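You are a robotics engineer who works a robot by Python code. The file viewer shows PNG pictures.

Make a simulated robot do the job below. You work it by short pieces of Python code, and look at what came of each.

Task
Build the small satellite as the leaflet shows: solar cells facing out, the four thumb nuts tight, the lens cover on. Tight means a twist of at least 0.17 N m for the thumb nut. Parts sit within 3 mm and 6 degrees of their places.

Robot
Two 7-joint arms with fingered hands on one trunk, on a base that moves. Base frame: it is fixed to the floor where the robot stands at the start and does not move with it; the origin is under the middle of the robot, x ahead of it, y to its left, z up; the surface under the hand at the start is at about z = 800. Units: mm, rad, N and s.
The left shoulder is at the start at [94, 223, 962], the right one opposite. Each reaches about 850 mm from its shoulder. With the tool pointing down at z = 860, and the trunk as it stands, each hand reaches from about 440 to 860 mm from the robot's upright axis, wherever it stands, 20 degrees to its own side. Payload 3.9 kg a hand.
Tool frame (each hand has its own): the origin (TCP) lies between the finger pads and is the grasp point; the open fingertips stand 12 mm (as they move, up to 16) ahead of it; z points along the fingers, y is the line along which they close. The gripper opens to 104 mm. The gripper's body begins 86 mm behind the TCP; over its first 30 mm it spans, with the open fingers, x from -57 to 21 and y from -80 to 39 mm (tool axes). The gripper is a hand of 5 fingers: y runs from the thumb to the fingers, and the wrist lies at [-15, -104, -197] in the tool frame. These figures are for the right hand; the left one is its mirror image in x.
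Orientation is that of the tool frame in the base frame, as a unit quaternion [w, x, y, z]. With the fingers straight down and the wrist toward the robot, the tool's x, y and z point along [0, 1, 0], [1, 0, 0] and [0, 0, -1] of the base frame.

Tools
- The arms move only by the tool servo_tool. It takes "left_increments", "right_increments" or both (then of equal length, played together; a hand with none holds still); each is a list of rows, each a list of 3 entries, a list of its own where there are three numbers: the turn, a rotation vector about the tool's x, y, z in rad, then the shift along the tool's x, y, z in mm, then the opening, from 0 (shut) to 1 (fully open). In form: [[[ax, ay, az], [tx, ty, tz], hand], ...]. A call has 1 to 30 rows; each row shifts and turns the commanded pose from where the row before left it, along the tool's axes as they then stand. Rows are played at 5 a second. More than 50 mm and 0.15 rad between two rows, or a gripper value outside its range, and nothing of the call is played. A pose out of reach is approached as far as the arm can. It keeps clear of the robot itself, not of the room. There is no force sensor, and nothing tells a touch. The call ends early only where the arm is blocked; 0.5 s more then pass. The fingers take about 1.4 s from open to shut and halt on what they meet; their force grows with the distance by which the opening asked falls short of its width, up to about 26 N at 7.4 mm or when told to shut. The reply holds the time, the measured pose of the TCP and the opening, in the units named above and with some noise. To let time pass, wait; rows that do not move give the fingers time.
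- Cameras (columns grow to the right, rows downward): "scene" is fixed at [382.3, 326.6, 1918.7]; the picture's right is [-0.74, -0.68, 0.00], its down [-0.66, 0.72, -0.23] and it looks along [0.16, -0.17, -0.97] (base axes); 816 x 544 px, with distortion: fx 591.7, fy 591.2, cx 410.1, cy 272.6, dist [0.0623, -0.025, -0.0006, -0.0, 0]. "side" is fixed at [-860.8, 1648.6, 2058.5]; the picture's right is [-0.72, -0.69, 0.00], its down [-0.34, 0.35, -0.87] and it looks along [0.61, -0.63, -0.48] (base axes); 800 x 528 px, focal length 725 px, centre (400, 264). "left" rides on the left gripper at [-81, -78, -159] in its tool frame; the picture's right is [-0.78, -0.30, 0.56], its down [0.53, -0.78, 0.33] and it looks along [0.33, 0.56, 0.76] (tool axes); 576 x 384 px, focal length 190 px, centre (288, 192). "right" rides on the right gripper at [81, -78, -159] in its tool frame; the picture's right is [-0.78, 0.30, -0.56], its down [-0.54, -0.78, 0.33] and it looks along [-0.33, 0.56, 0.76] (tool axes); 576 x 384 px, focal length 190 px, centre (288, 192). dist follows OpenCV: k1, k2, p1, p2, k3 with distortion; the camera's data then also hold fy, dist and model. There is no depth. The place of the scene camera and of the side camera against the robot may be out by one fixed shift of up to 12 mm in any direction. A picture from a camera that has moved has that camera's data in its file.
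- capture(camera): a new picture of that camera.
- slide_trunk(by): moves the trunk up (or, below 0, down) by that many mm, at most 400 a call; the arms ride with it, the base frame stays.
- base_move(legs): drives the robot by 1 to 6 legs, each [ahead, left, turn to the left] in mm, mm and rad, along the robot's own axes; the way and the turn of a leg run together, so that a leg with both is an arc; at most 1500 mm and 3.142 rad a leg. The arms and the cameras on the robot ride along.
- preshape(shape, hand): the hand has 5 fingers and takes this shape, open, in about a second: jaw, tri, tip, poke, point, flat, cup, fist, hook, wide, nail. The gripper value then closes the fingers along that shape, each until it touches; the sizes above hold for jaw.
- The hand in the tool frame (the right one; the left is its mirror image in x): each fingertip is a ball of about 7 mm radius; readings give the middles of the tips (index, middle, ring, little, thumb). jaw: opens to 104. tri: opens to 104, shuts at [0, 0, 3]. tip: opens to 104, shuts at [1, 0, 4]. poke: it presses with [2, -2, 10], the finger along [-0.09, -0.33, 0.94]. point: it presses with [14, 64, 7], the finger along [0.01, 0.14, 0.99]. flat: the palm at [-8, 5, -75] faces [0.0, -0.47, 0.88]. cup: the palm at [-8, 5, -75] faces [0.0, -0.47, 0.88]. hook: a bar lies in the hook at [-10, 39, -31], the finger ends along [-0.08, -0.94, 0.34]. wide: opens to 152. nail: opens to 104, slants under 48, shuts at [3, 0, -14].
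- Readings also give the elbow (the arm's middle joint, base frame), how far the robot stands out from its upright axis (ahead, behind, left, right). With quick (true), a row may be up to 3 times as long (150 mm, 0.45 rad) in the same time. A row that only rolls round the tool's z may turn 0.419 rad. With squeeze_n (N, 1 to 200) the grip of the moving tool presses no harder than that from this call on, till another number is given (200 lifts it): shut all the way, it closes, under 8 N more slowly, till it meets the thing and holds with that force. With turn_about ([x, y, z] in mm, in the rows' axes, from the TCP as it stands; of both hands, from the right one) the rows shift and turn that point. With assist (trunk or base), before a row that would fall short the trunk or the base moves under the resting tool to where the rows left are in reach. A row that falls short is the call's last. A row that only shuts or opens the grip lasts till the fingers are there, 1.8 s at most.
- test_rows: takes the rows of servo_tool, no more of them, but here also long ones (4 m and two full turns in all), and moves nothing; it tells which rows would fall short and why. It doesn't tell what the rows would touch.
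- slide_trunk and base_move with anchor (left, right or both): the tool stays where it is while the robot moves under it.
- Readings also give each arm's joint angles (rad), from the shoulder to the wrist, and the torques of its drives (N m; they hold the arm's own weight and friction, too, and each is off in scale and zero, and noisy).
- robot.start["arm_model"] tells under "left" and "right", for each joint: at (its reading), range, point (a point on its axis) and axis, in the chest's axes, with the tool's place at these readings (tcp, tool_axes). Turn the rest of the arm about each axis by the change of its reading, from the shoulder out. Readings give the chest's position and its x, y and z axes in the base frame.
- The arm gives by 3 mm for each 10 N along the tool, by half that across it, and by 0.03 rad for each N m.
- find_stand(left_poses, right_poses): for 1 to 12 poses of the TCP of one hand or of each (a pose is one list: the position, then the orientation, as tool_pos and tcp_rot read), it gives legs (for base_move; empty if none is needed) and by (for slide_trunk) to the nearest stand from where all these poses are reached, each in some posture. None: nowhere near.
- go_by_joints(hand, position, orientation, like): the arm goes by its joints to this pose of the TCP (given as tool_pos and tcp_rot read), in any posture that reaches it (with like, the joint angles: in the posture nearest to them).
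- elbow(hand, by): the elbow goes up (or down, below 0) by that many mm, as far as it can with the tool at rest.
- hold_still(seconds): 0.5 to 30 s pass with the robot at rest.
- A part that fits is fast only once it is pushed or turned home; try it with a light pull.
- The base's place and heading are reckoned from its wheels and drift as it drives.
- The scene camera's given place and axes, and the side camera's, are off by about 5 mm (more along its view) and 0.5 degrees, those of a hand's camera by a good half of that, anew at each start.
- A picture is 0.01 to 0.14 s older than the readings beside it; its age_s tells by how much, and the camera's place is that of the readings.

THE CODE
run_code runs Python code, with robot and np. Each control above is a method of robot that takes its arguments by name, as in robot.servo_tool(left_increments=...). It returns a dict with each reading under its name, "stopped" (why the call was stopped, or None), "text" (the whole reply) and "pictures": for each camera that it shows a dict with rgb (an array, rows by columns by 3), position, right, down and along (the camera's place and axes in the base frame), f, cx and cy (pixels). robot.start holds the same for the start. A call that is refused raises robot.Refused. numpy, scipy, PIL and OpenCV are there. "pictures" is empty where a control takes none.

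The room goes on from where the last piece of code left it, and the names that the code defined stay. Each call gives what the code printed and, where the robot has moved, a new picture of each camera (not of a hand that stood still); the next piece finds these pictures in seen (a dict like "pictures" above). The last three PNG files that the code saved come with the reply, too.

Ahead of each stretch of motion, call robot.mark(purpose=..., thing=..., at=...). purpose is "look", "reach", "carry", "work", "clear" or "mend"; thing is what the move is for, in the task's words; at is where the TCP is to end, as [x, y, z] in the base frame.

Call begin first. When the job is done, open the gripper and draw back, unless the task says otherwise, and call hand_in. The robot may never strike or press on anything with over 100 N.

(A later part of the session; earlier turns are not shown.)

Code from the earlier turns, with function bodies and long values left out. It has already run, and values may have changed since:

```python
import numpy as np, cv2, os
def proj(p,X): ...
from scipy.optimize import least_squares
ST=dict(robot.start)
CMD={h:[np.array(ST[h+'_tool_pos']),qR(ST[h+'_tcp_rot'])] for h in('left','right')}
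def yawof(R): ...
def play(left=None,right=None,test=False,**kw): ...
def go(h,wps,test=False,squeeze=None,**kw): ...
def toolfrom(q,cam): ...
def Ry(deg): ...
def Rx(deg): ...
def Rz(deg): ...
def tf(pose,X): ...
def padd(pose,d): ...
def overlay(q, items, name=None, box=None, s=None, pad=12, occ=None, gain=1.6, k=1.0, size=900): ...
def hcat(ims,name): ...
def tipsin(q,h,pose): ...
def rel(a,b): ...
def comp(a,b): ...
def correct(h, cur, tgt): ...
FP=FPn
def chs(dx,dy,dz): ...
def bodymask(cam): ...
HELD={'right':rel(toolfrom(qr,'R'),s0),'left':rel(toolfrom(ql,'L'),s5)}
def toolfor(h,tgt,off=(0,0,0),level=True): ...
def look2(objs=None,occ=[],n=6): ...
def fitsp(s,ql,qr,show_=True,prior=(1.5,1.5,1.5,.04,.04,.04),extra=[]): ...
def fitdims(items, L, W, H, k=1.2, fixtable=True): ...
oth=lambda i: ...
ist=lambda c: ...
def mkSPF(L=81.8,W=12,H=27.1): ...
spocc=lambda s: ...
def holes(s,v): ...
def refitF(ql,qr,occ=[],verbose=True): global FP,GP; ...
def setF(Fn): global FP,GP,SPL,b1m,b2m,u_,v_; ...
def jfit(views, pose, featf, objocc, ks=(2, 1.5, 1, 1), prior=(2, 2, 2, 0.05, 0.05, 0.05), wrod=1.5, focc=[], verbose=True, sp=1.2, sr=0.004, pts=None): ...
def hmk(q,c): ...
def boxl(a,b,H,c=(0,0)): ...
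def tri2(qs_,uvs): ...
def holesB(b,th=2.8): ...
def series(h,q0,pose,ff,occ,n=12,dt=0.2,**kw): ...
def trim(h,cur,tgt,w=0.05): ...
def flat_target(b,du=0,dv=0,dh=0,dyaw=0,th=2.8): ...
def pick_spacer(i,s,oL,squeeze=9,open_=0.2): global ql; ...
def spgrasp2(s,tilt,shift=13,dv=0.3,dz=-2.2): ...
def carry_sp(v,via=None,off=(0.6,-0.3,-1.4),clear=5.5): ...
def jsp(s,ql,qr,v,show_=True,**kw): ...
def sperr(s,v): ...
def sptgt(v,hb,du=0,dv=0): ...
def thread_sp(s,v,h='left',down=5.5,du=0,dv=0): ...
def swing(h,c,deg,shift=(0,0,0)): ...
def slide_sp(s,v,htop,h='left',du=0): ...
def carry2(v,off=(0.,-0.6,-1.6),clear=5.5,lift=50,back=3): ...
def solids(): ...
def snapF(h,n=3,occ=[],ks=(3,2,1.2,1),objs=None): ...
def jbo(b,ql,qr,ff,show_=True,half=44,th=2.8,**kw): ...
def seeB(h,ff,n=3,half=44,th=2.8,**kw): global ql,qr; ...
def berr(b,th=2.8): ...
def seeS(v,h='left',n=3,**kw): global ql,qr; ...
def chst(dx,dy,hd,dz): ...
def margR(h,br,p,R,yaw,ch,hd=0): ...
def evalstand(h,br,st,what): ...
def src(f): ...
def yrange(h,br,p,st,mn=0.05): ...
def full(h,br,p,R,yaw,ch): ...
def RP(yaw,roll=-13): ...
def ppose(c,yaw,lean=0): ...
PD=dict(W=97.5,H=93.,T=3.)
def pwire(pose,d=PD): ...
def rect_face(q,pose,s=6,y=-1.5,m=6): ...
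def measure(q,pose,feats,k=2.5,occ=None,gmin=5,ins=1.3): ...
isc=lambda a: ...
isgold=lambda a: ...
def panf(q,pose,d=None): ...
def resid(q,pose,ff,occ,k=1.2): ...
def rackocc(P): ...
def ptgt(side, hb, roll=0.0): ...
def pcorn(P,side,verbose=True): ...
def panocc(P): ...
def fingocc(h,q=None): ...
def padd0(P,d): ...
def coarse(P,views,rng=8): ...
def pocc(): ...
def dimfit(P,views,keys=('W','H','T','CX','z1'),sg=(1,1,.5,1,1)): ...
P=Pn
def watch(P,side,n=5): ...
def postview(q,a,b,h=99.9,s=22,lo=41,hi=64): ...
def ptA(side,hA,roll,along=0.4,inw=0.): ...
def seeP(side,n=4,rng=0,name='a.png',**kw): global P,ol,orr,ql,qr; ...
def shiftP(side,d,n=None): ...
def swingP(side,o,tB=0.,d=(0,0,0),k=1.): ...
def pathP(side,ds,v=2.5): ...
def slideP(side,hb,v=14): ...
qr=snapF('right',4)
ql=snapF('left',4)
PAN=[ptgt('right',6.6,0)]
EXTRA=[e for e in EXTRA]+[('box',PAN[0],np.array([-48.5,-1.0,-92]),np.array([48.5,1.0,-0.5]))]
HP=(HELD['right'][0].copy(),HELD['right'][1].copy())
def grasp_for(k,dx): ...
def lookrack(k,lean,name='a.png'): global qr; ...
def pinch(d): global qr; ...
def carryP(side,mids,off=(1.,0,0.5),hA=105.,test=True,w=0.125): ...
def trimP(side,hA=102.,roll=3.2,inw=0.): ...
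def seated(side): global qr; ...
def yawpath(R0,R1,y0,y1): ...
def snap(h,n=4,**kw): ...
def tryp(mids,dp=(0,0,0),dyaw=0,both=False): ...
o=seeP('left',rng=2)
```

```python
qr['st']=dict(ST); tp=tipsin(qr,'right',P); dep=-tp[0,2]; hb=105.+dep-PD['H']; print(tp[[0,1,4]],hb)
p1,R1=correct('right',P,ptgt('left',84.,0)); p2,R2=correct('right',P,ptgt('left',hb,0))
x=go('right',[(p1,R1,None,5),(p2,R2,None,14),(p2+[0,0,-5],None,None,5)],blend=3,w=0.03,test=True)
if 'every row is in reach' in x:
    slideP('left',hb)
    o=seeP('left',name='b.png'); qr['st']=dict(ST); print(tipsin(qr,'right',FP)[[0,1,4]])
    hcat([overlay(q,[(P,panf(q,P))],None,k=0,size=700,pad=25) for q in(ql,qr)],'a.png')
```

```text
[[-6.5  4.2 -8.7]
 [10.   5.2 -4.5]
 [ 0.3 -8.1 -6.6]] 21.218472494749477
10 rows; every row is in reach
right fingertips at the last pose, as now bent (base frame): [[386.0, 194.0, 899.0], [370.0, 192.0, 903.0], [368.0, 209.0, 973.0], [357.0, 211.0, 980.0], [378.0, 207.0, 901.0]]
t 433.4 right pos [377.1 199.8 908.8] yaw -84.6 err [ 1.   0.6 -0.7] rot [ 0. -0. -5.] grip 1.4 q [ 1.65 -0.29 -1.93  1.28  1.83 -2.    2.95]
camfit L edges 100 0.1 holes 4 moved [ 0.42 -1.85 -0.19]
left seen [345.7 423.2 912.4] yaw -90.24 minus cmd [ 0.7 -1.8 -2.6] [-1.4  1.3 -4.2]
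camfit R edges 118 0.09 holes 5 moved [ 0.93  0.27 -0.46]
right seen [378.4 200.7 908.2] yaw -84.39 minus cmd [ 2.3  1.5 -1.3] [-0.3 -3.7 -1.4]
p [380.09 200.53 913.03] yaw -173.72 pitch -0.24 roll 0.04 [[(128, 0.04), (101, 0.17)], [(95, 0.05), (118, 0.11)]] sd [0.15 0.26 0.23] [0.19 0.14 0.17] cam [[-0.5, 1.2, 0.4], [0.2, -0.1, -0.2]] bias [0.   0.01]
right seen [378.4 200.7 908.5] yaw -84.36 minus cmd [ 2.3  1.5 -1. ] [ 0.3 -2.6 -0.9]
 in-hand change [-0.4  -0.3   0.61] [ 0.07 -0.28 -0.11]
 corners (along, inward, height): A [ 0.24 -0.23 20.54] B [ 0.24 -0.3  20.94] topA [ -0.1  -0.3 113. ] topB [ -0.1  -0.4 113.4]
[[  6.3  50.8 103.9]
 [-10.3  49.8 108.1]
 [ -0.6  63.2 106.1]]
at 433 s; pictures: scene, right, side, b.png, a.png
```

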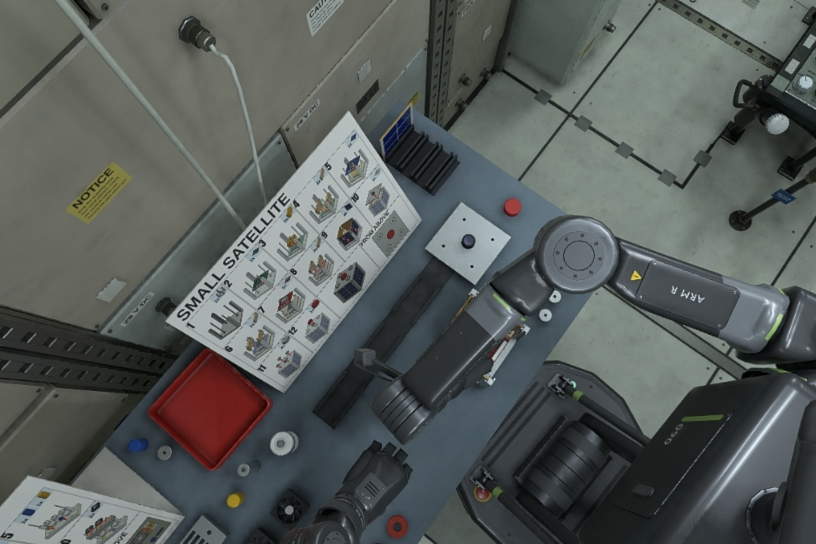

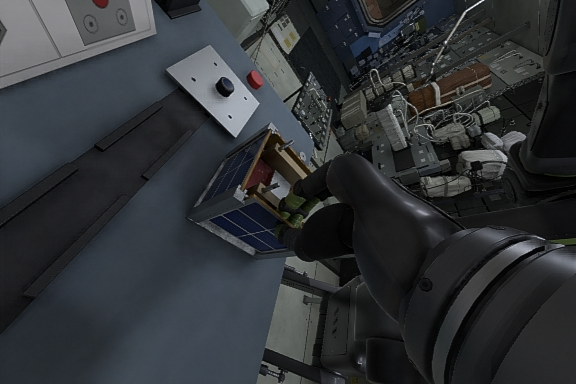

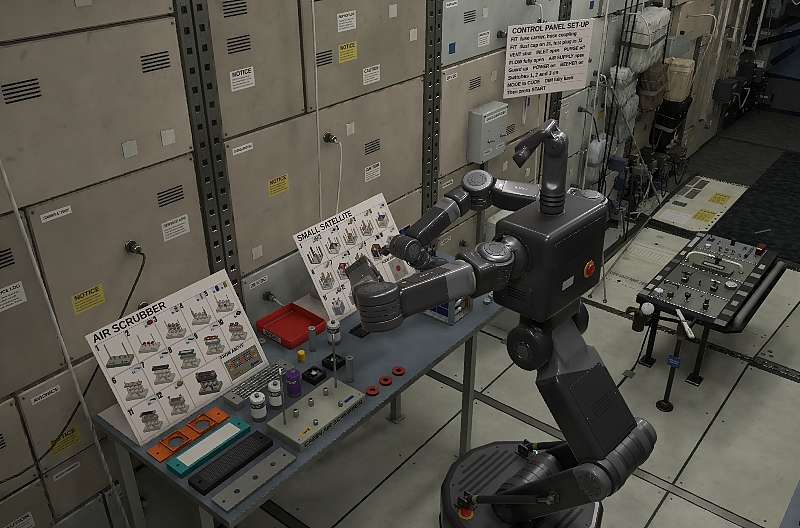

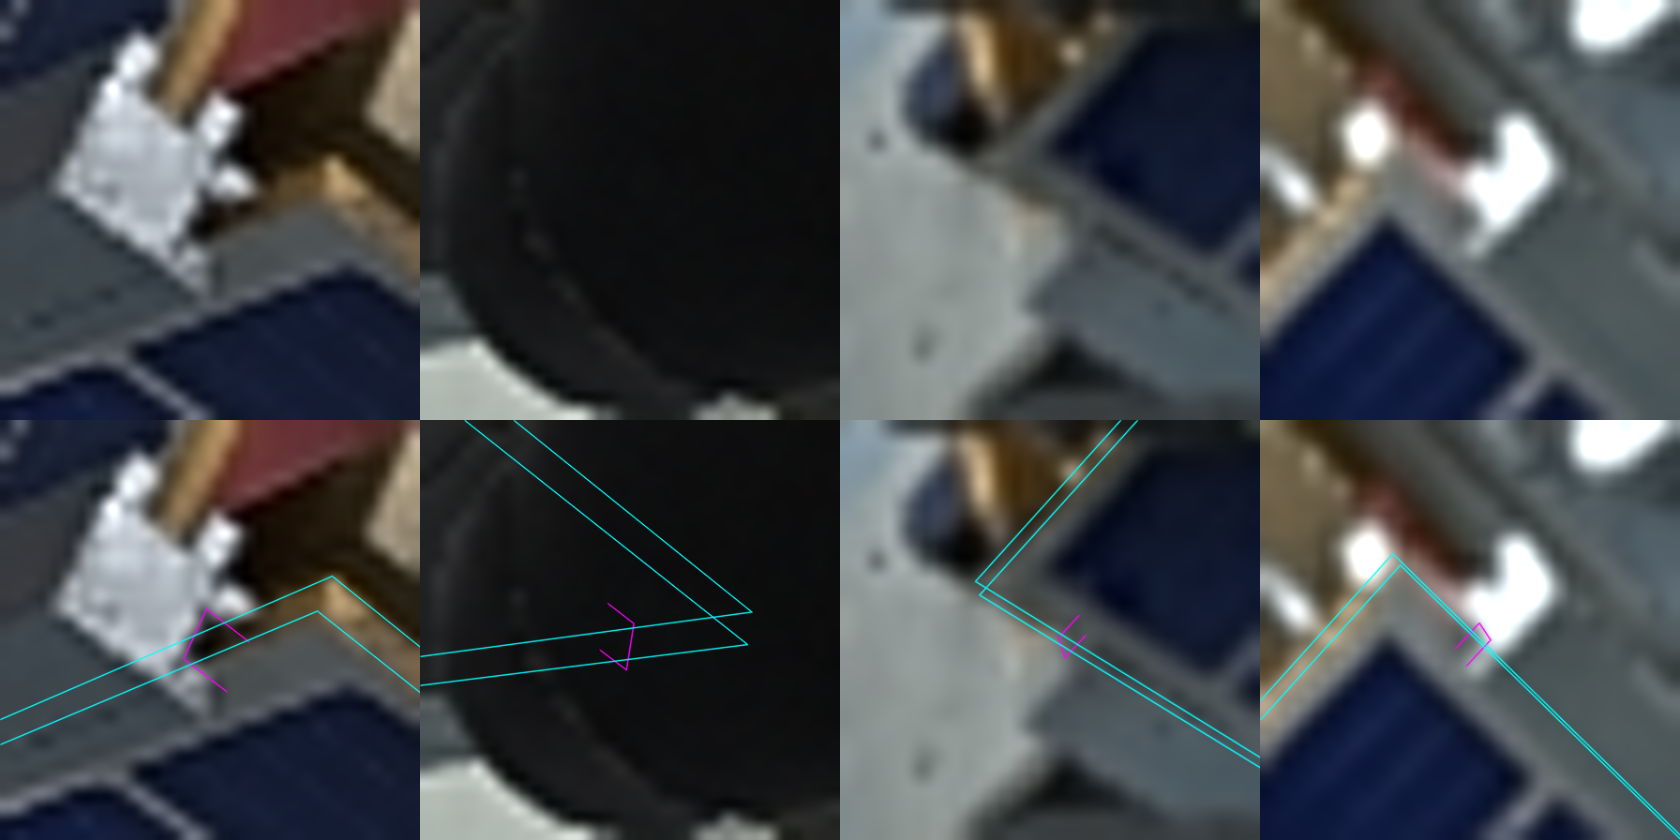

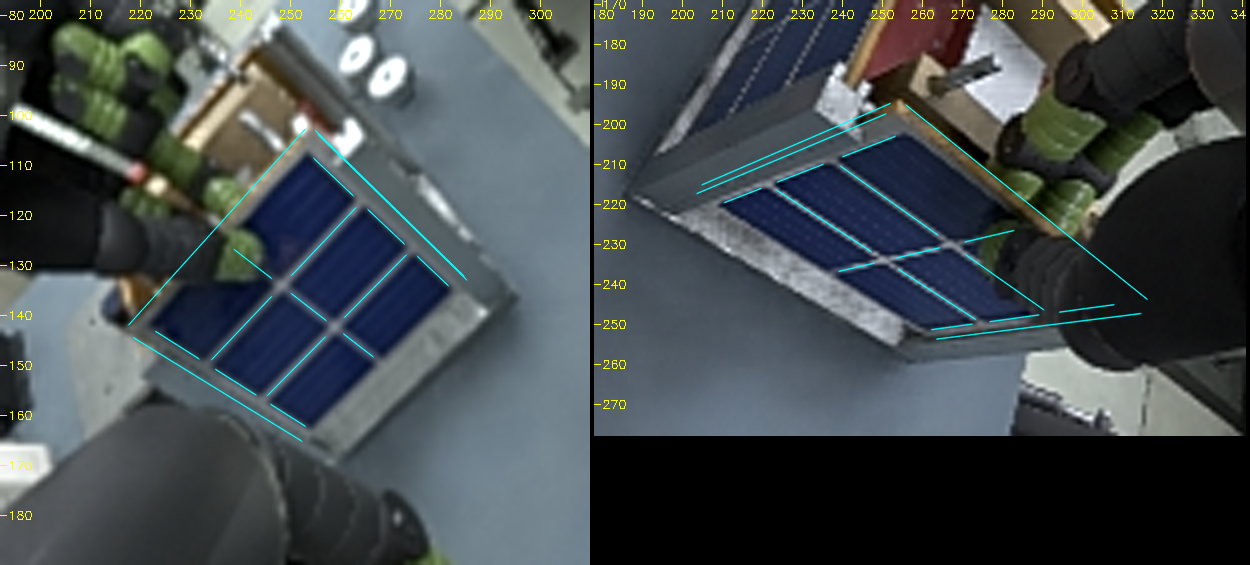

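```python
p0,R0=CMD['right']
robot.mark(purpose='clear',thing='solar panel',at=[float(x) for x in p0+[0,0,45]])
play(right=[(p0+[0,0.5,-2.5],R0,0.),(p0+[0,1.0,-2.5],R0,0.07),(p0+[0,1.0,-2.5],R0,0.07)])
seated('left')
PAN.append(ptgt('left',6.6,0)); EXTRA.append(('box',PAN[-1],np.array([-48.5,-1.0,-92]),np.array([48.5,1.0,-0.5])))
p0,R0=CMD['right']; g,Rg=grasp_for(3,-1.5); g=g+[-0.5,2,0]; Rm=yawpath(R0,Rg,yawof(R0),6)
wp=[(p0+[0,0,48],None,None,18),(np.array([520,90,985.]),Rm(.55),None),(g+[-70,-8,66],Rm(.98),0.13),(g+[0,0,24],Rg,0.13,22)]
x=go('right',wp,blend=[12,50,30],w=0.14,test=True)
if 'every row is in reach' in x:
    robot.mark(purpose='reach',thing='solar panel',at=[float(x) for x in g])
    go('right',wp,blend=[12,50,30],w=0.14)
    Pk=lookrack(3,-2.3)
```

```text
t 434.5 right pos [378.2 199.2 906.3] yaw -84.6 err [ 2.1 -1.  -0.7] rot [ 0. -0. -5.] grip 5.5 q [ 1.64 -0.29 -1.93  1.28  1.83 -2.    2.95]
camfit R edges 114 0.11 holes 5 moved [ 0.53  1.14 -0.49]
right seen [378.3 201.4 906.7] yaw -84.40 minus cmd [ 2.2  1.2 -0.3] [ 0.2 -2.4 -1.7]
p [380.76 200.57 898.88] yaw -173.94 pitch -0.10 roll -0.01 n,med [(103, 0.04)] sd [0.25 0.33 0.55] [0.17 0.18 0.14] 
 corners (along, inward, height): A [-0.64 -0.1   6.49] B [-0.64 -0.53  6.67] topA [-0.8 -0.1 99. ] topB [-0.8 -0.5 99.2]
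20 rows; every row is in reach
right fingertips at the last pose, as now bent (base frame): [[778.0, -45.0, 911.0], [781.0, -62.0, 914.0], [763.0, -64.0, 985.0], [761.0, -74.0, 993.0], [761.0, -56.0, 912.0]]
t 439.0 right pos [771.1 -54.9 914.5] yaw 5.8 err [ 1.9 -1.9 -1.7] rot [-0.  2. -2.] grip 15.0 q [ 1.62  0.28 -2.01  0.78  1.27 -0.74  0.63]
right seen [771.2 -54.2 915.9] yaw 5.91 minus cmd [ 1.9 -1.3 -0.3] [ 0.3  0.9 -1. ]
p [771.48 -52.26 896.01] yaw -84.85 pitch -0.05 roll -1.96 n,med [(169, 0.05)] sd [0.34 0.26 0.58] [0.19 0.16 0.13] 
[[ -6.5  12.4  16.3]
 [ 11.8  11.7  20.1]
 [  3.1 -16.3  15.6]]
at 439 s; pictures: scene, right, side, b.png, a.png
```

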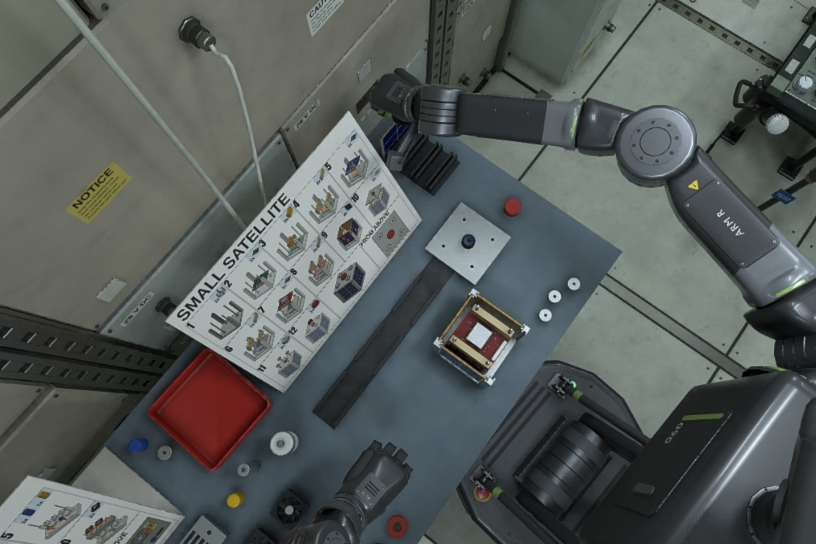

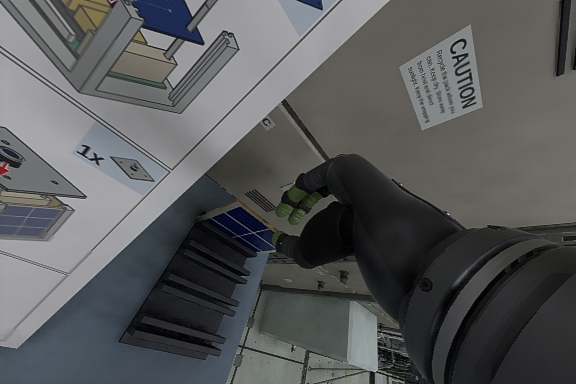

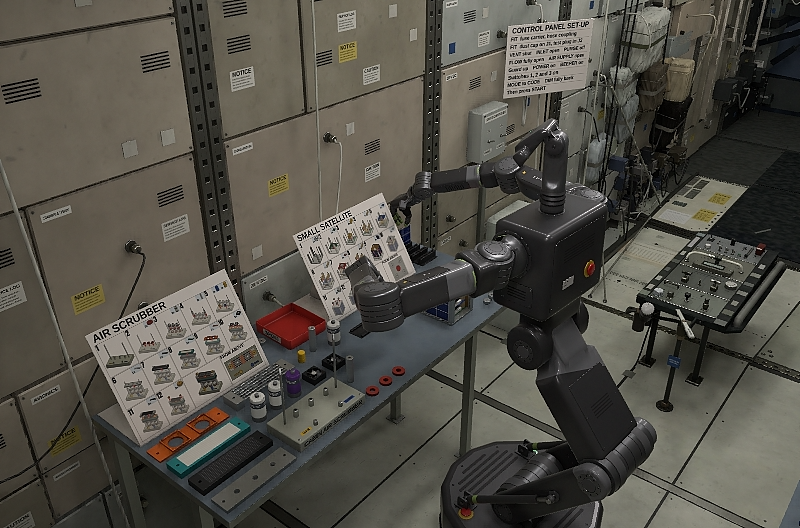

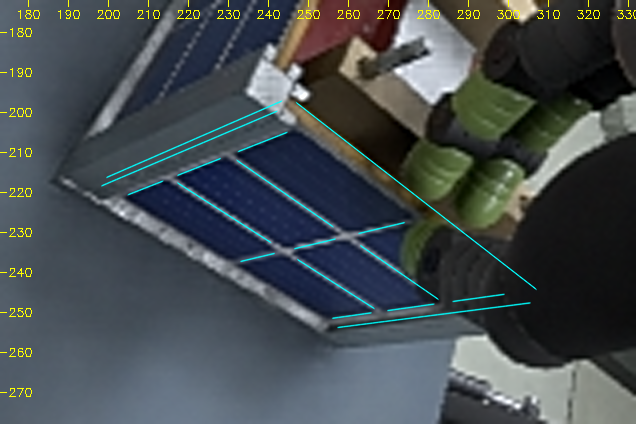

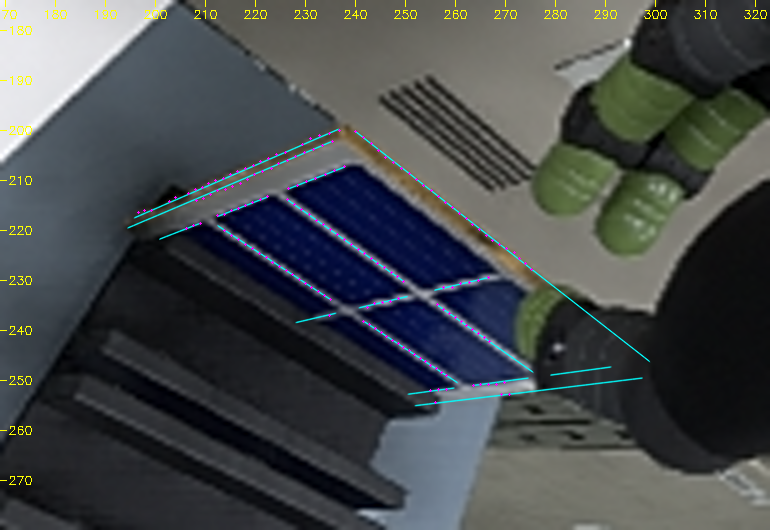

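```python
Pk=pinch([-1.2,0.8,-24.8])
```

```text
t 440.3 right pos [771.2 -53.1 891.4] yaw 5.8 err [ 3.2 -0.9 -0. ] rot [-0.  2. -2.] grip 15.0 q [ 1.59  0.26 -2.05  0.76  1.27 -0.7   0.66]
t 441.7 right pos [771.3 -52.9 891.4] yaw 5.8 err [ 3.3 -0.7 -0. ] rot [-0.  2. -2.] grip 1.8 q [ 1.59  0.26 -2.05  0.76  1.27 -0.7   0.66]
[[8.1, 5.7, 3.0], [-8.8, 5.7, 3.8], [-25.3, -6.8, -58.1], [-37.2, -8.0, -64.1], [0.2, -8.1, 1.5]]
right seen [770.2 -52.1 890.7] yaw 5.95 minus cmd [ 2.1  0.1 -0.8] [-1.4  1.4 -0.4]
 coarse (np.float64(64.69831350464017), np.float64(-2.0))
p [769.74 -51.71 895.53] yaw -85.36 pitch 0.00 roll -1.26 n,med [(130, 0.04)] sd [0.6  0.39 0.87] [0.2  0.23 0.17] 
[[-6.9  6.4 -9.1]
 [ 9.7  6.5 -6. ]
 [ 0.8 -7.4 -7.1]]
[ 0.7 -1.6  2.1] [-1.2  0.1 -0.7]
at 442 s; pictures: scene, right, side, a.png
```

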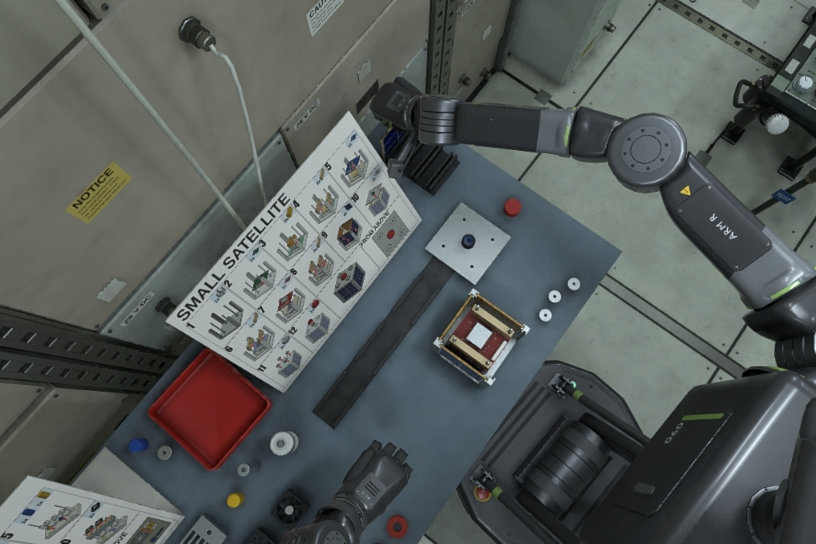

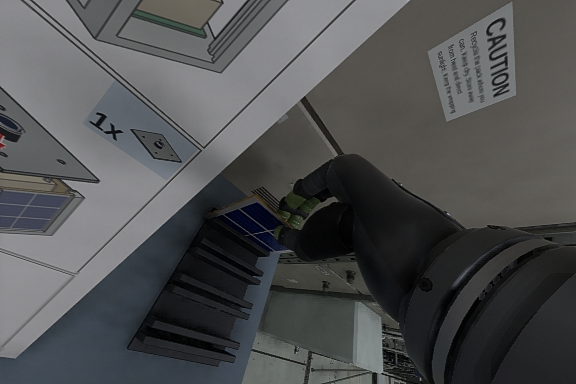

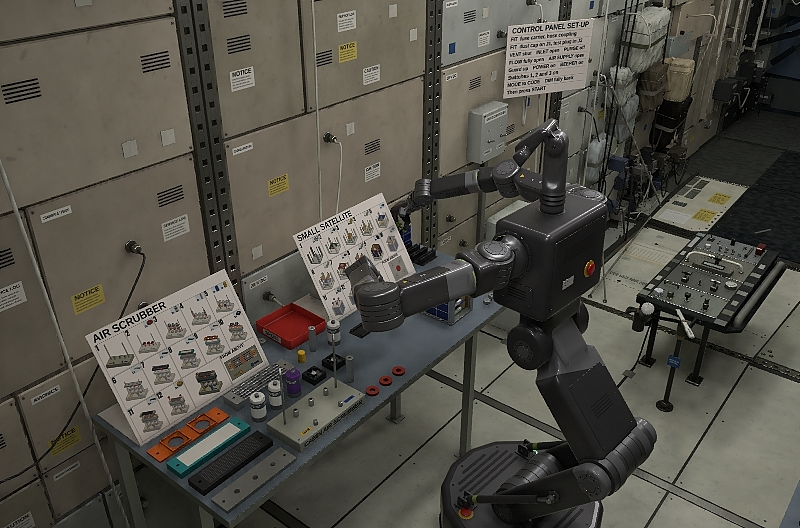

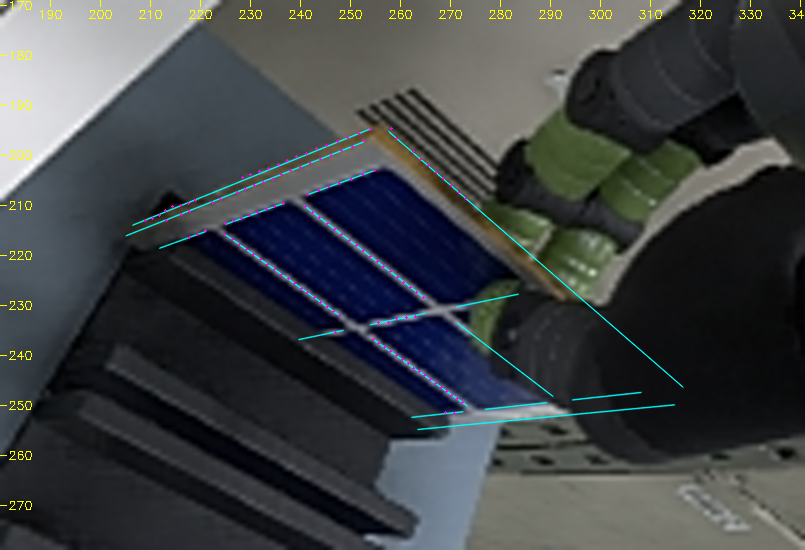

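```python
o=carryP('near',[((660,-45,985),.2),((490,45,1030),.7),((336,135,1030),1.)],off=(1.5,0.5,0))
```

```text
21 rows; every row is in reach
right fingertips at the last pose, as now bent (base frame): [[337.0, 150.0, 989.0], [338.0, 133.0, 993.0], [320.0, 133.0, 1055.0], [319.0, 124.0, 1064.0], [324.0, 141.0, 991.0]]
t 447.1 right pos [330.5 142.3 994.2] yaw 7.9 err [ 0.6 -0.5 -0.7] rot [ 7. -1.  1.] grip 0.7 q [ 2.08 -0.01 -1.88  2.35  1.24 -1.66  2.14]
[[7.5, 7.3, 3.8], [-10.3, 3.9, 2.7], [-24.8, -4.9, -65.6], [-37.6, -6.1, -70.8], [0.5, -7.7, 3.3]]
camfit L edges 101 0.12 holes 4 moved [-0.09 -2.07 -0.08]
left seen [345.1 422.9 912.5] yaw -90.22 minus cmd [ 0.1 -2.1 -2.5] [-1.2 -0.4 -3.9]
camfit R edges 130 0.11 holes 4 moved [-0.37 -0.54 -0.39]
right seen [330.5 143.  994.3] yaw 7.92 minus cmd [ 0.6  0.2 -0.6] [5.5 0.6 1. ]
 coarse (np.float64(11.574664206464428), np.float64(3.0))
p [ 331.43  143.6  1000.35] yaw -82.18 pitch -3.19 roll 2.35 [[(25, 0.27), (102, 0.13)], [(20, 0.2), (130, 0.11)]] sd [0.68 0.76 0.99] [0.78 0.67 0.37] cam [[-0.2, 0.0, -0.0], [-0.0, 0.0, 0.1]] bias [-0.05  0.01]
right seen [330.5 143.  994.3] yaw 7.92 minus cmd [ 0.6  0.2 -0.6] [5.5 0.7 1.1]
 in-hand change [0.22 1.44 1.22] [ 2.43 -0.48  1.45]
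 corners (along, inward, height): A [  1.04   3.15 105.55] B [  0.85   5.72 111.  ] topA [ -4.   -0.8 197.8] topB [ -4.2   1.8 203.3]
at 447 s; pictures: scene, right, side, a.png
```

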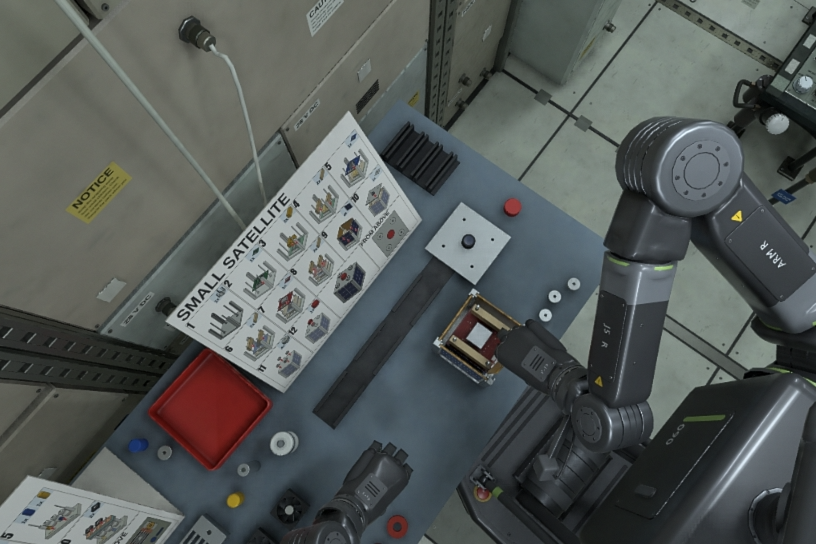

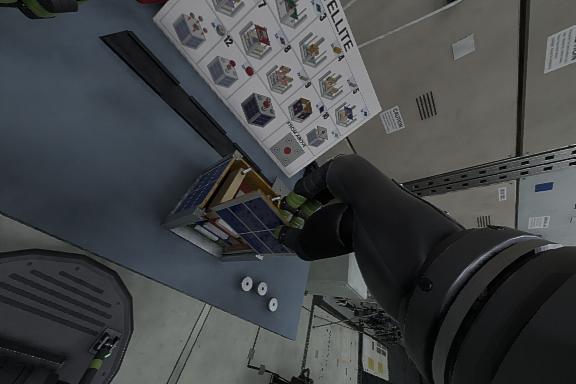

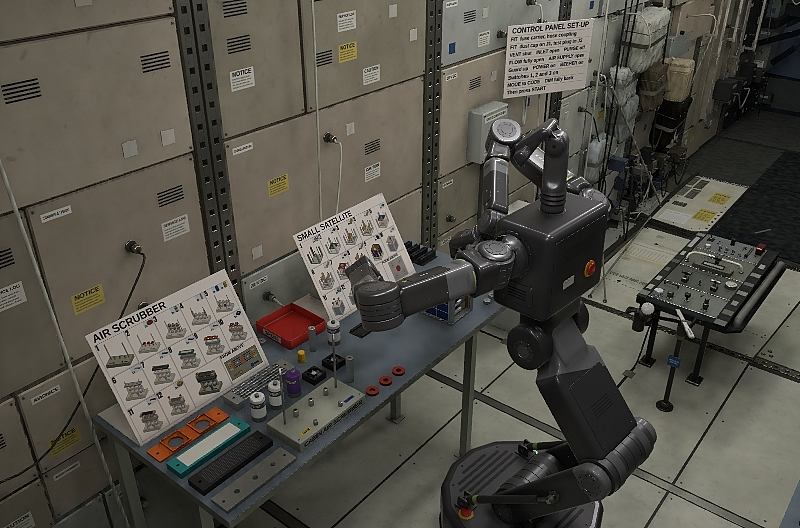

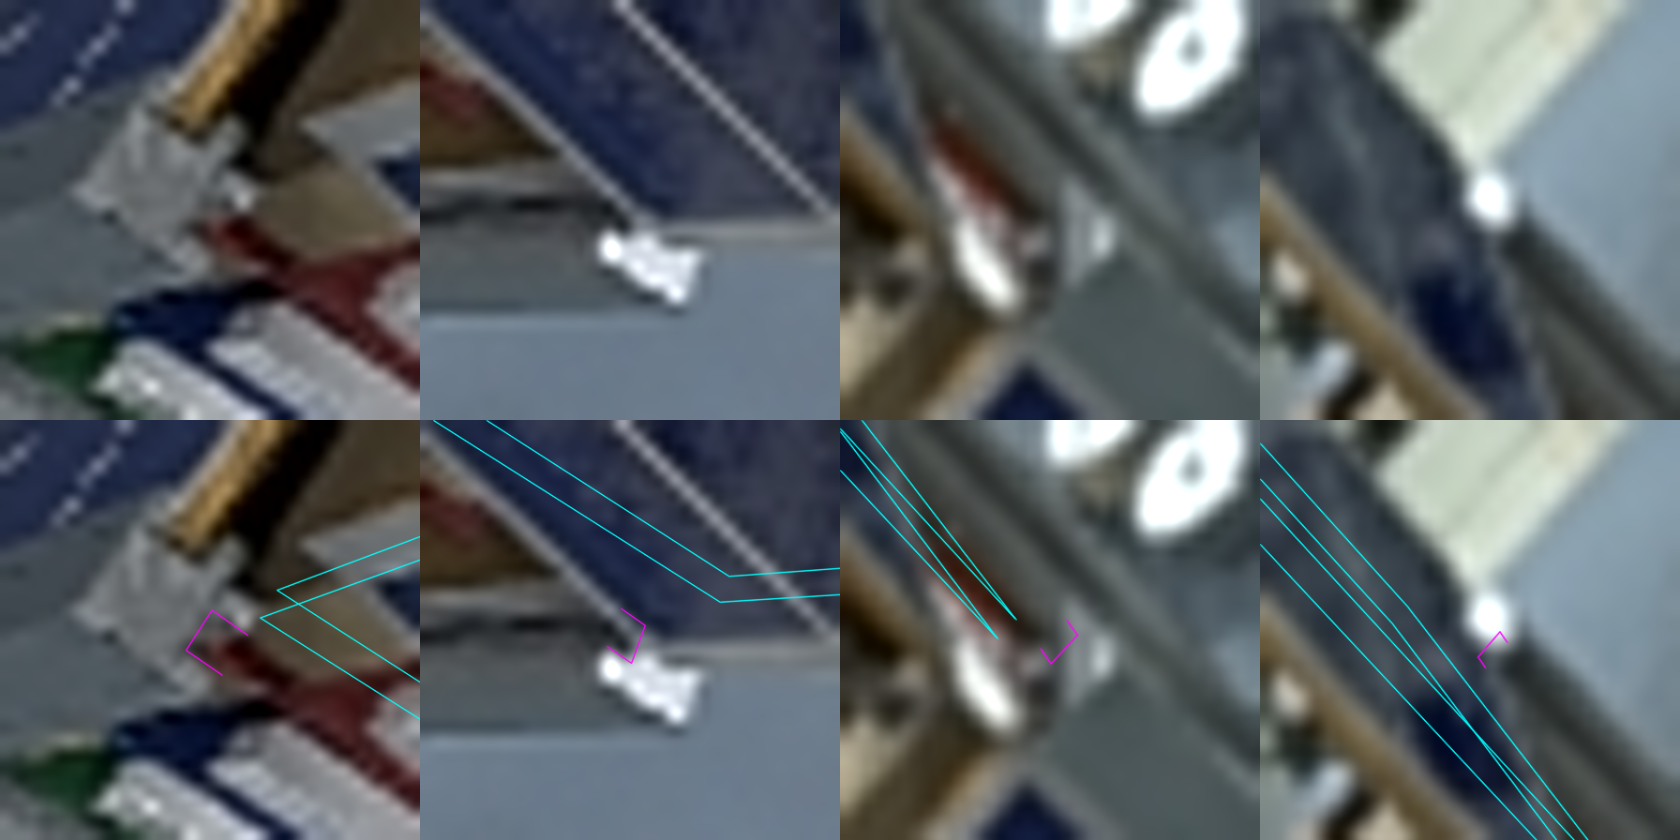

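```python
def coarse(P,views,rng=8):
    piv=P[0]+P[1]@[0,0,-6.]
    def mk(a,b,c=0):
        R=P[1]@Rz(b)@Rx(a)@Ry(c); return (piv+R@[0,0,6.],R)
    def sc(Pa,k): return sum(sum(x[3]*np.exp(-x[5]**2/(k*k*.8)) for x in measure(q,Pa,panf(q,Pa),k,oc)) for q,oc in views)
    s0=sc(P,1.2)
    if s0>70: return P
    L=[(sc(mk(a,b),1.5),a,b) for a in np.arange(-6,6.1,1.) for b in np.arange(-14,14.1,2.)]; s,a,b=max(L); print(' coarse',round(s),a,b); return mk(a,b)
HELD['right']=rel(comp(Pk,(np.zeros(3),np.eye(3))) if False else (np.zeros(3),np.eye(3)),HP)
o=seeP('near',rng=6,name='b.png'); qr['st']=dict(ST); print(tipsin(qr,'right',P)[[0,1,4]])
hcat([overlay(q,[(P,panf(q,P))],None,k=0,size=700,pad=25) for q in(ql,qr)],'a.png')
```

```text
camfit L edges 101 0.12 holes 4 moved [-0.08 -2.1  -0.1 ]
left seen [345.1 422.8 912.5] yaw -90.22 minus cmd [ 0.1 -2.2 -2.5] [-1.2 -0.4 -3.9]
camfit R edges 130 0.11 holes 4 moved [-0.37 -0.54 -0.42]
right seen [330.5 143.  994.3] yaw 7.92 minus cmd [ 0.6  0.2 -0.6] [5.5 0.6 1. ]
 coarse 37 4.0 -4.0
p [334.92 142.84 996.44] yaw -87.19 pitch -2.27 roll 3.26 [[(55, 0.24), (103, 0.13)], [(60, 0.1), (130, 0.1)]] sd [0.56 0.44 0.73] [0.32 0.41 0.32] cam [[0.1, -0.3, 0.0], [0.1, -0.3, 0.1]] bias [ 0.02 -0.04]
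right seen [330.7 143.1 994.3] yaw 7.90 minus cmd [ 0.8  0.3 -0.6] [5.2 1.6 0.7]
 in-hand change [ 1.99  2.97 -0.77] [ 1.99  0.35 -4.29]
 corners (along, inward, height): A [  1.14  11.91 102.42] B [  0.88   5.93 106.3 ] topA [ -2.8   6.9 194.7] topB [ -3.1   0.9 198.6]
[[ -7.5   2.6  -7.1]
 [  9.7   0.5  -1.9]
 [  0.4 -11.8  -5.4]]
at 447 s; pictures: b.png, a.png
```

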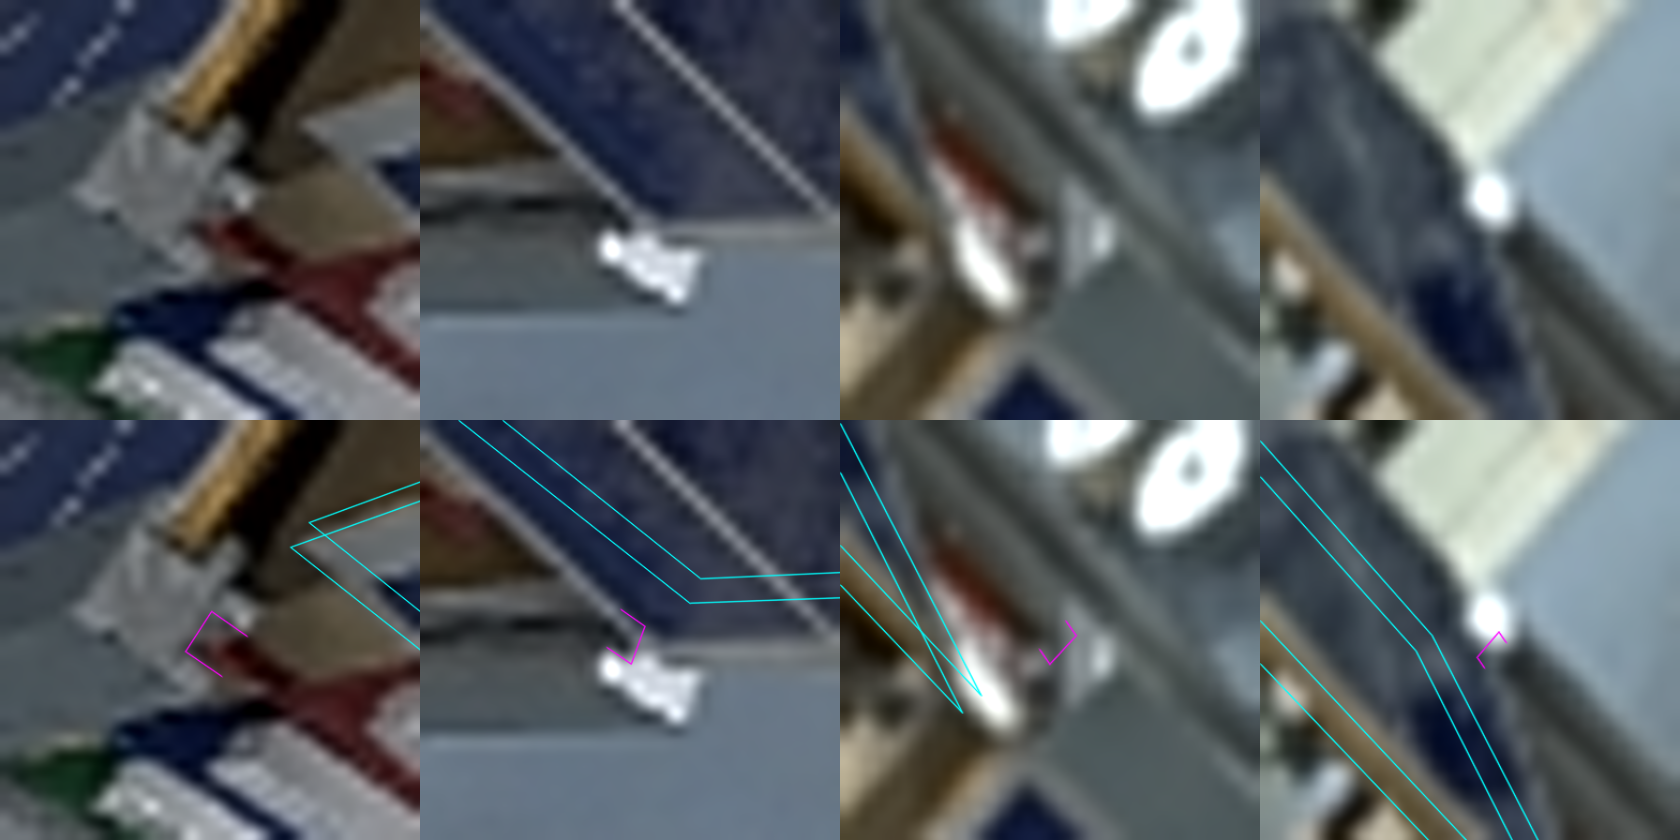

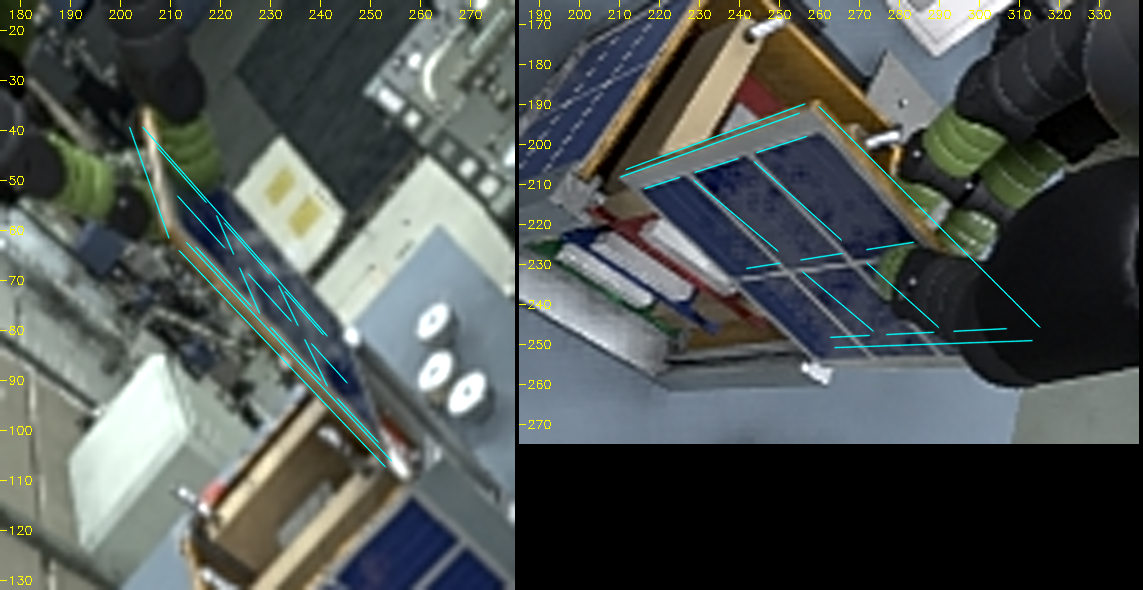

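```python
H=PD['H']
pts=[(qr,np.array([[0,-1.5,PD['z1']]]),np.array([265,230.2]),.7),(qr,np.array([[0,-1.5,PD['z2']]]),np.array([253.2,232.]),.7),(qr,np.array([[-49,0,0.]]),np.array([258.8,189.8]),.7),(qr,np.array([[-49,-1.5,-H]]),np.array([210.5,208.]),.7),(qr,np.array([[49,-1.5,-H]]),np.array([260.5,256.]),.7)]
P0=comp(toolfrom(qr,'R'),HP)
s=least_squares(lambda d:np.r_[np.concatenate([(proj(q,tf(padd(P0,d),X))[0]-uv)/sg for q,X,uv,sg in pts]),d/[2,1.5,2,.2,.2,.2]],np.zeros(6)); P=padd(P0,s.x); print(s.fun.round(1)); pcorn(P,'near')
HELD['right']=rel(toolfrom(qr,'R'),P)
o=seeP('near',name='b.png'); qr['st']=dict(ST); print(tipsin(qr,'right',P)[[0,1,4]])
hcat([overlay(q,[(P,panf(q,P))],None,k=0,size=700,pad=25) for q in(ql,qr)],'a.png')
```

```text
[ 3.3 -0.5 -2.2 -0.1 -1.1  0.1  0.1 -0.5 -0.1  0.5 -0.6 -1.1 -0.5  0.  -0.3 -0.9]
 corners (along, inward, height): A [  2.21  14.15 102.21] B [  0.73  -2.34 106.2 ] topA [ -2.7   7.7 194.3] topB [ -4.2  -8.8 198.3]
camfit L edges 101 0.12 holes 4 moved [-0.08 -2.12 -0.07]
left seen [345.1 422.8 912.5] yaw -90.22 minus cmd [ 0.1 -2.2 -2.5] [-1.2 -0.4 -3.9]
camfit R edges 129 0.11 holes 4 moved [-0.39 -0.57 -0.34]
right seen [330.5 143.  994.4] yaw 7.92 minus cmd [ 0.6  0.2 -0.5] [5.6 0.6 1. ]
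p [330.53 142.57 997.87] yaw -92.77 pitch -1.74 roll 3.17 [[(50, 0.17), (102, 0.13)], [(68, 0.08), (127, 0.11)]] sd [0.45 0.44 0.6 ] [0.3  0.35 0.26] cam [[-0.2, -0.0, 0.1], [0.1, -0.0, 0.1]] bias [ 0.01 -0.02]
right seen [330.6 143.  994.4] yaw 7.92 minus cmd [ 0.6  0.2 -0.5] [5.7 0.8 1.1]
 in-hand change [0.23 0.38 1.65] [-1.3   0.61  0.56]
 corners (along, inward, height): A [  1.04  11.85 104.27] B [ -0.23  -3.61 107.24] topA [ -2.5   7.2 196.6] topB [ -3.8  -8.2 199.5]
[[-8.2  6.  -8.7]
 [ 9.2  5.6 -3.5]
 [ 1.1 -7.6 -7.1]]
at 447 s; pictures: b.png, a.png
```

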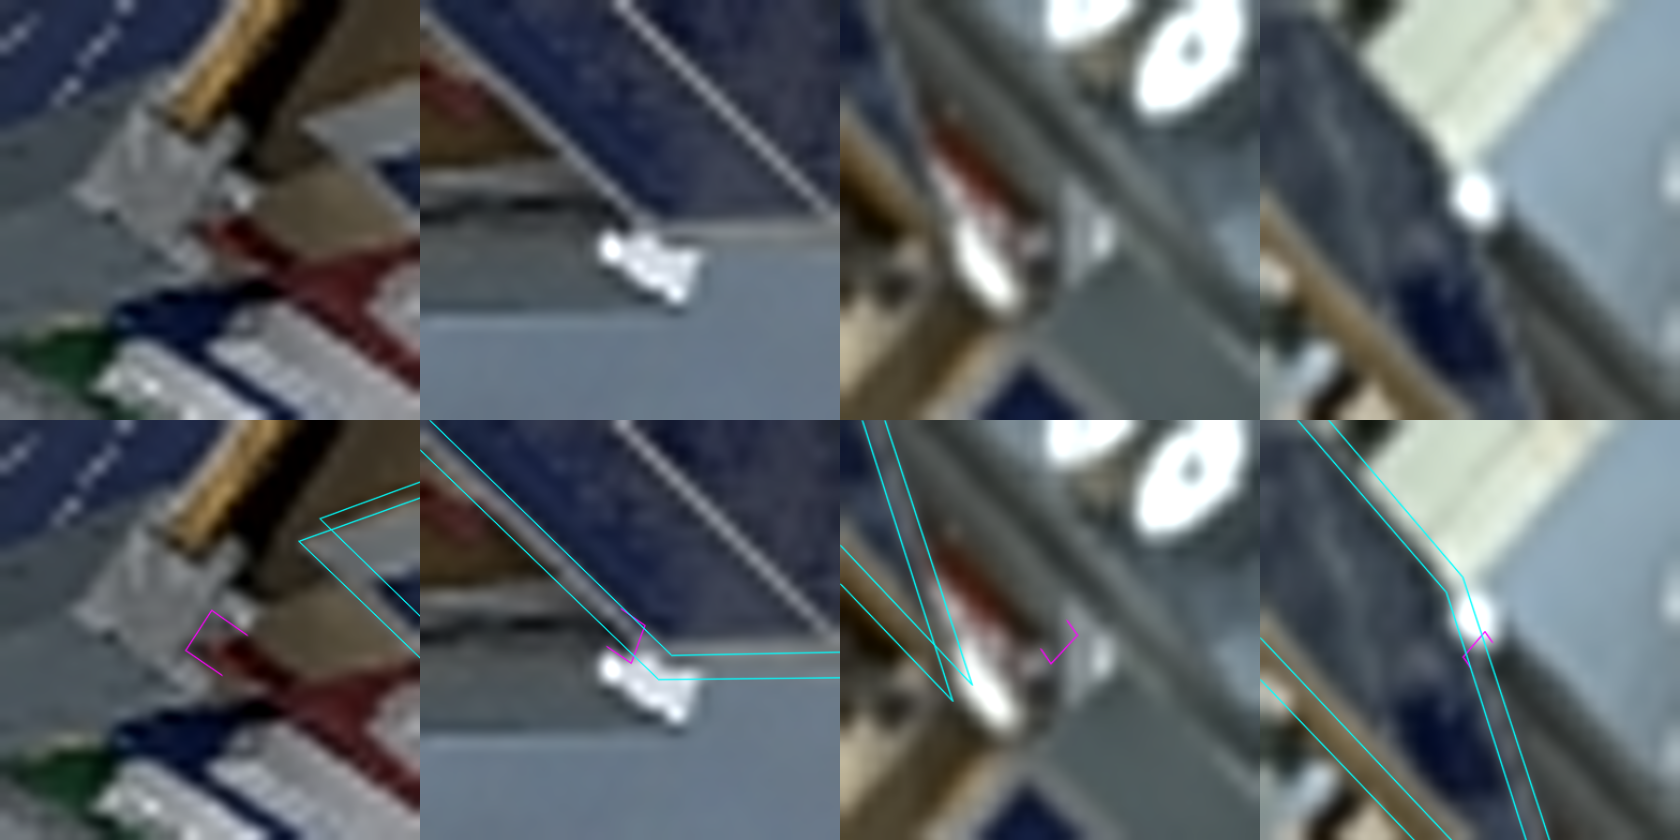

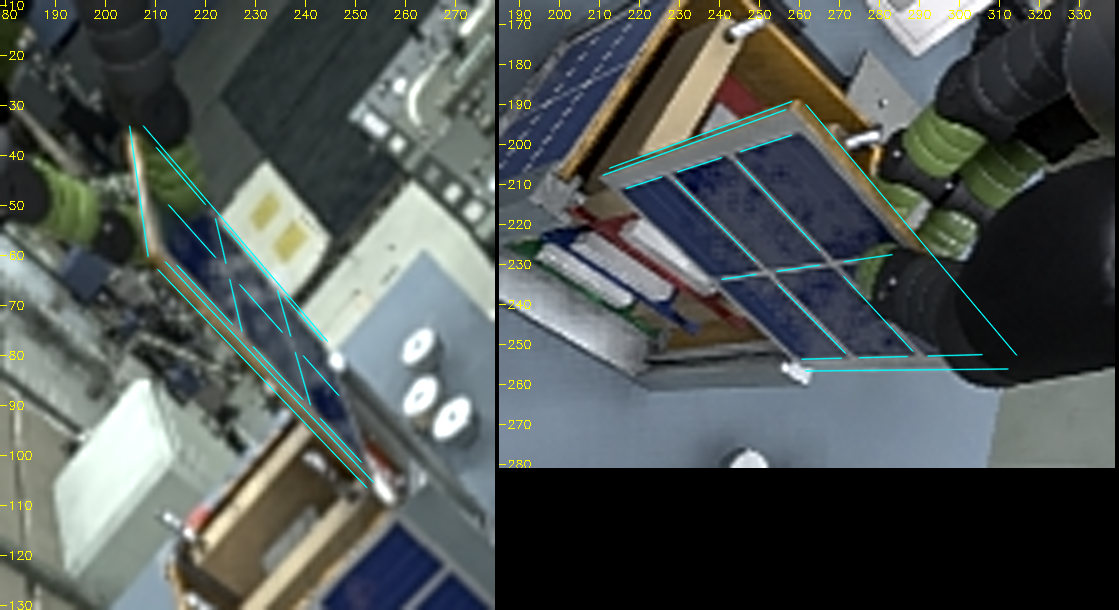

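```python
isc=lambda a:a[2]>a[0]*1.17+3 and a[2]>a[1]*1.12+3
o=seeP('near',name='b.png')
p,R=correct('right',P,ptA('near',103.,3.2)); robot.mark(purpose='carry',thing='solar panel',at=[float(x) for x in p])
go('right',[(p,R,None,4)],w=0.06); print(ST['right_fingertips']); o=seeP('near',rng=2)
```

```text
camfit L edges 102 0.12 holes 4 moved [-0.09 -2.12 -0.09]
left seen [345.1 422.8 912.5] yaw -90.22 minus cmd [ 0.1 -2.2 -2.5] [-1.2 -0.4 -3.8]
camfit R edges 128 0.11 holes 4 moved [-0.39 -0.59 -0.31]
right seen [330.5 143.  994.4] yaw 7.92 minus cmd [ 0.6  0.2 -0.5] [5.7 0.6 1. ]
p [329.92 143.26 999.01] yaw -92.41 pitch -2.05 roll 3.43 [[(53, 0.39), (102, 0.13)], [(125, 0.04), (128, 0.11)]] sd [0.35 0.34 0.46] [0.18 0.19 0.19] cam [[-0.1, -0.1, -0.1], [0.0, -0.2, 0.2]] bias [0.02 0.01]
right seen [330.7 143.  994.3] yaw 7.92 minus cmd [ 0.7  0.2 -0.6] [5.4 1.4 1. ]
 in-hand change [-0.6  -0.71  1.27] [ 0.3  -0.27  0.38]
 corners (along, inward, height): A [  0.77  11.37 105.19] B [ -0.42  -3.48 108.69] topA [ -3.3   6.4 197.4] topB [ -4.5  -8.4 200.9]
t 448.4 right pos [332.5 141.9 992.8] yaw 16.3 err [ 1.8 -1.9 -1. ] rot [ 2. -6. -3.] grip 0.8 q [ 2.08  0.05 -1.88  2.37  1.2  -1.57  1.97]
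[[7.5, 7.3, 3.8], [-10.3, 3.9, 2.7], [-24.8, -4.9, -65.6], [-37.6, -6.1, -70.8], [0.5, -7.7, 3.3]]
camfit L edges 106 0.11 holes 3 moved [ 0.32 -2.02 -0.45]
left seen [345.4 422.7 912.2] yaw -90.28 minus cmd [ 0.4 -2.3 -2.8] [-1.8 -0.2 -4.9]
camfit R edges 127 0.09 holes 3 moved [-0.03  0.85  0.85]
right seen [332.  143.7 993.1] yaw 16.37 minus cmd [ 1.3 -0.1 -0.6] [-0.1 -4.1 -2. ]
p [331.52 143.9  997.87] yaw -83.54 pitch -3.61 roll 0.35 [[(47, 0.4), (106, 0.11)], [(125, 0.08), (127, 0.1)]] sd [0.33 0.31 0.48] [0.18 0.23 0.19] cam [[-0.1, -0.0, -0.0], [0.0, -0.3, 0.2]] bias [-0.    0.05]
right seen [332.2 143.8 993. ] yaw 16.36 minus cmd [ 1.5 -0.  -0.8] [-0.4 -3.2 -2.3]
 in-hand change [ 0.1  -0.17  0.09] [ 0.1  -0.06  0.34]
 corners (along, inward, height): A [  1.54   1.09 102.67] B [  1.34   1.35 108.84] topA [ -4.3   0.5 195. ] topB [ -4.5   0.8 201.1]
at 448 s; pictures: scene, right, side, b.png, a.png
```

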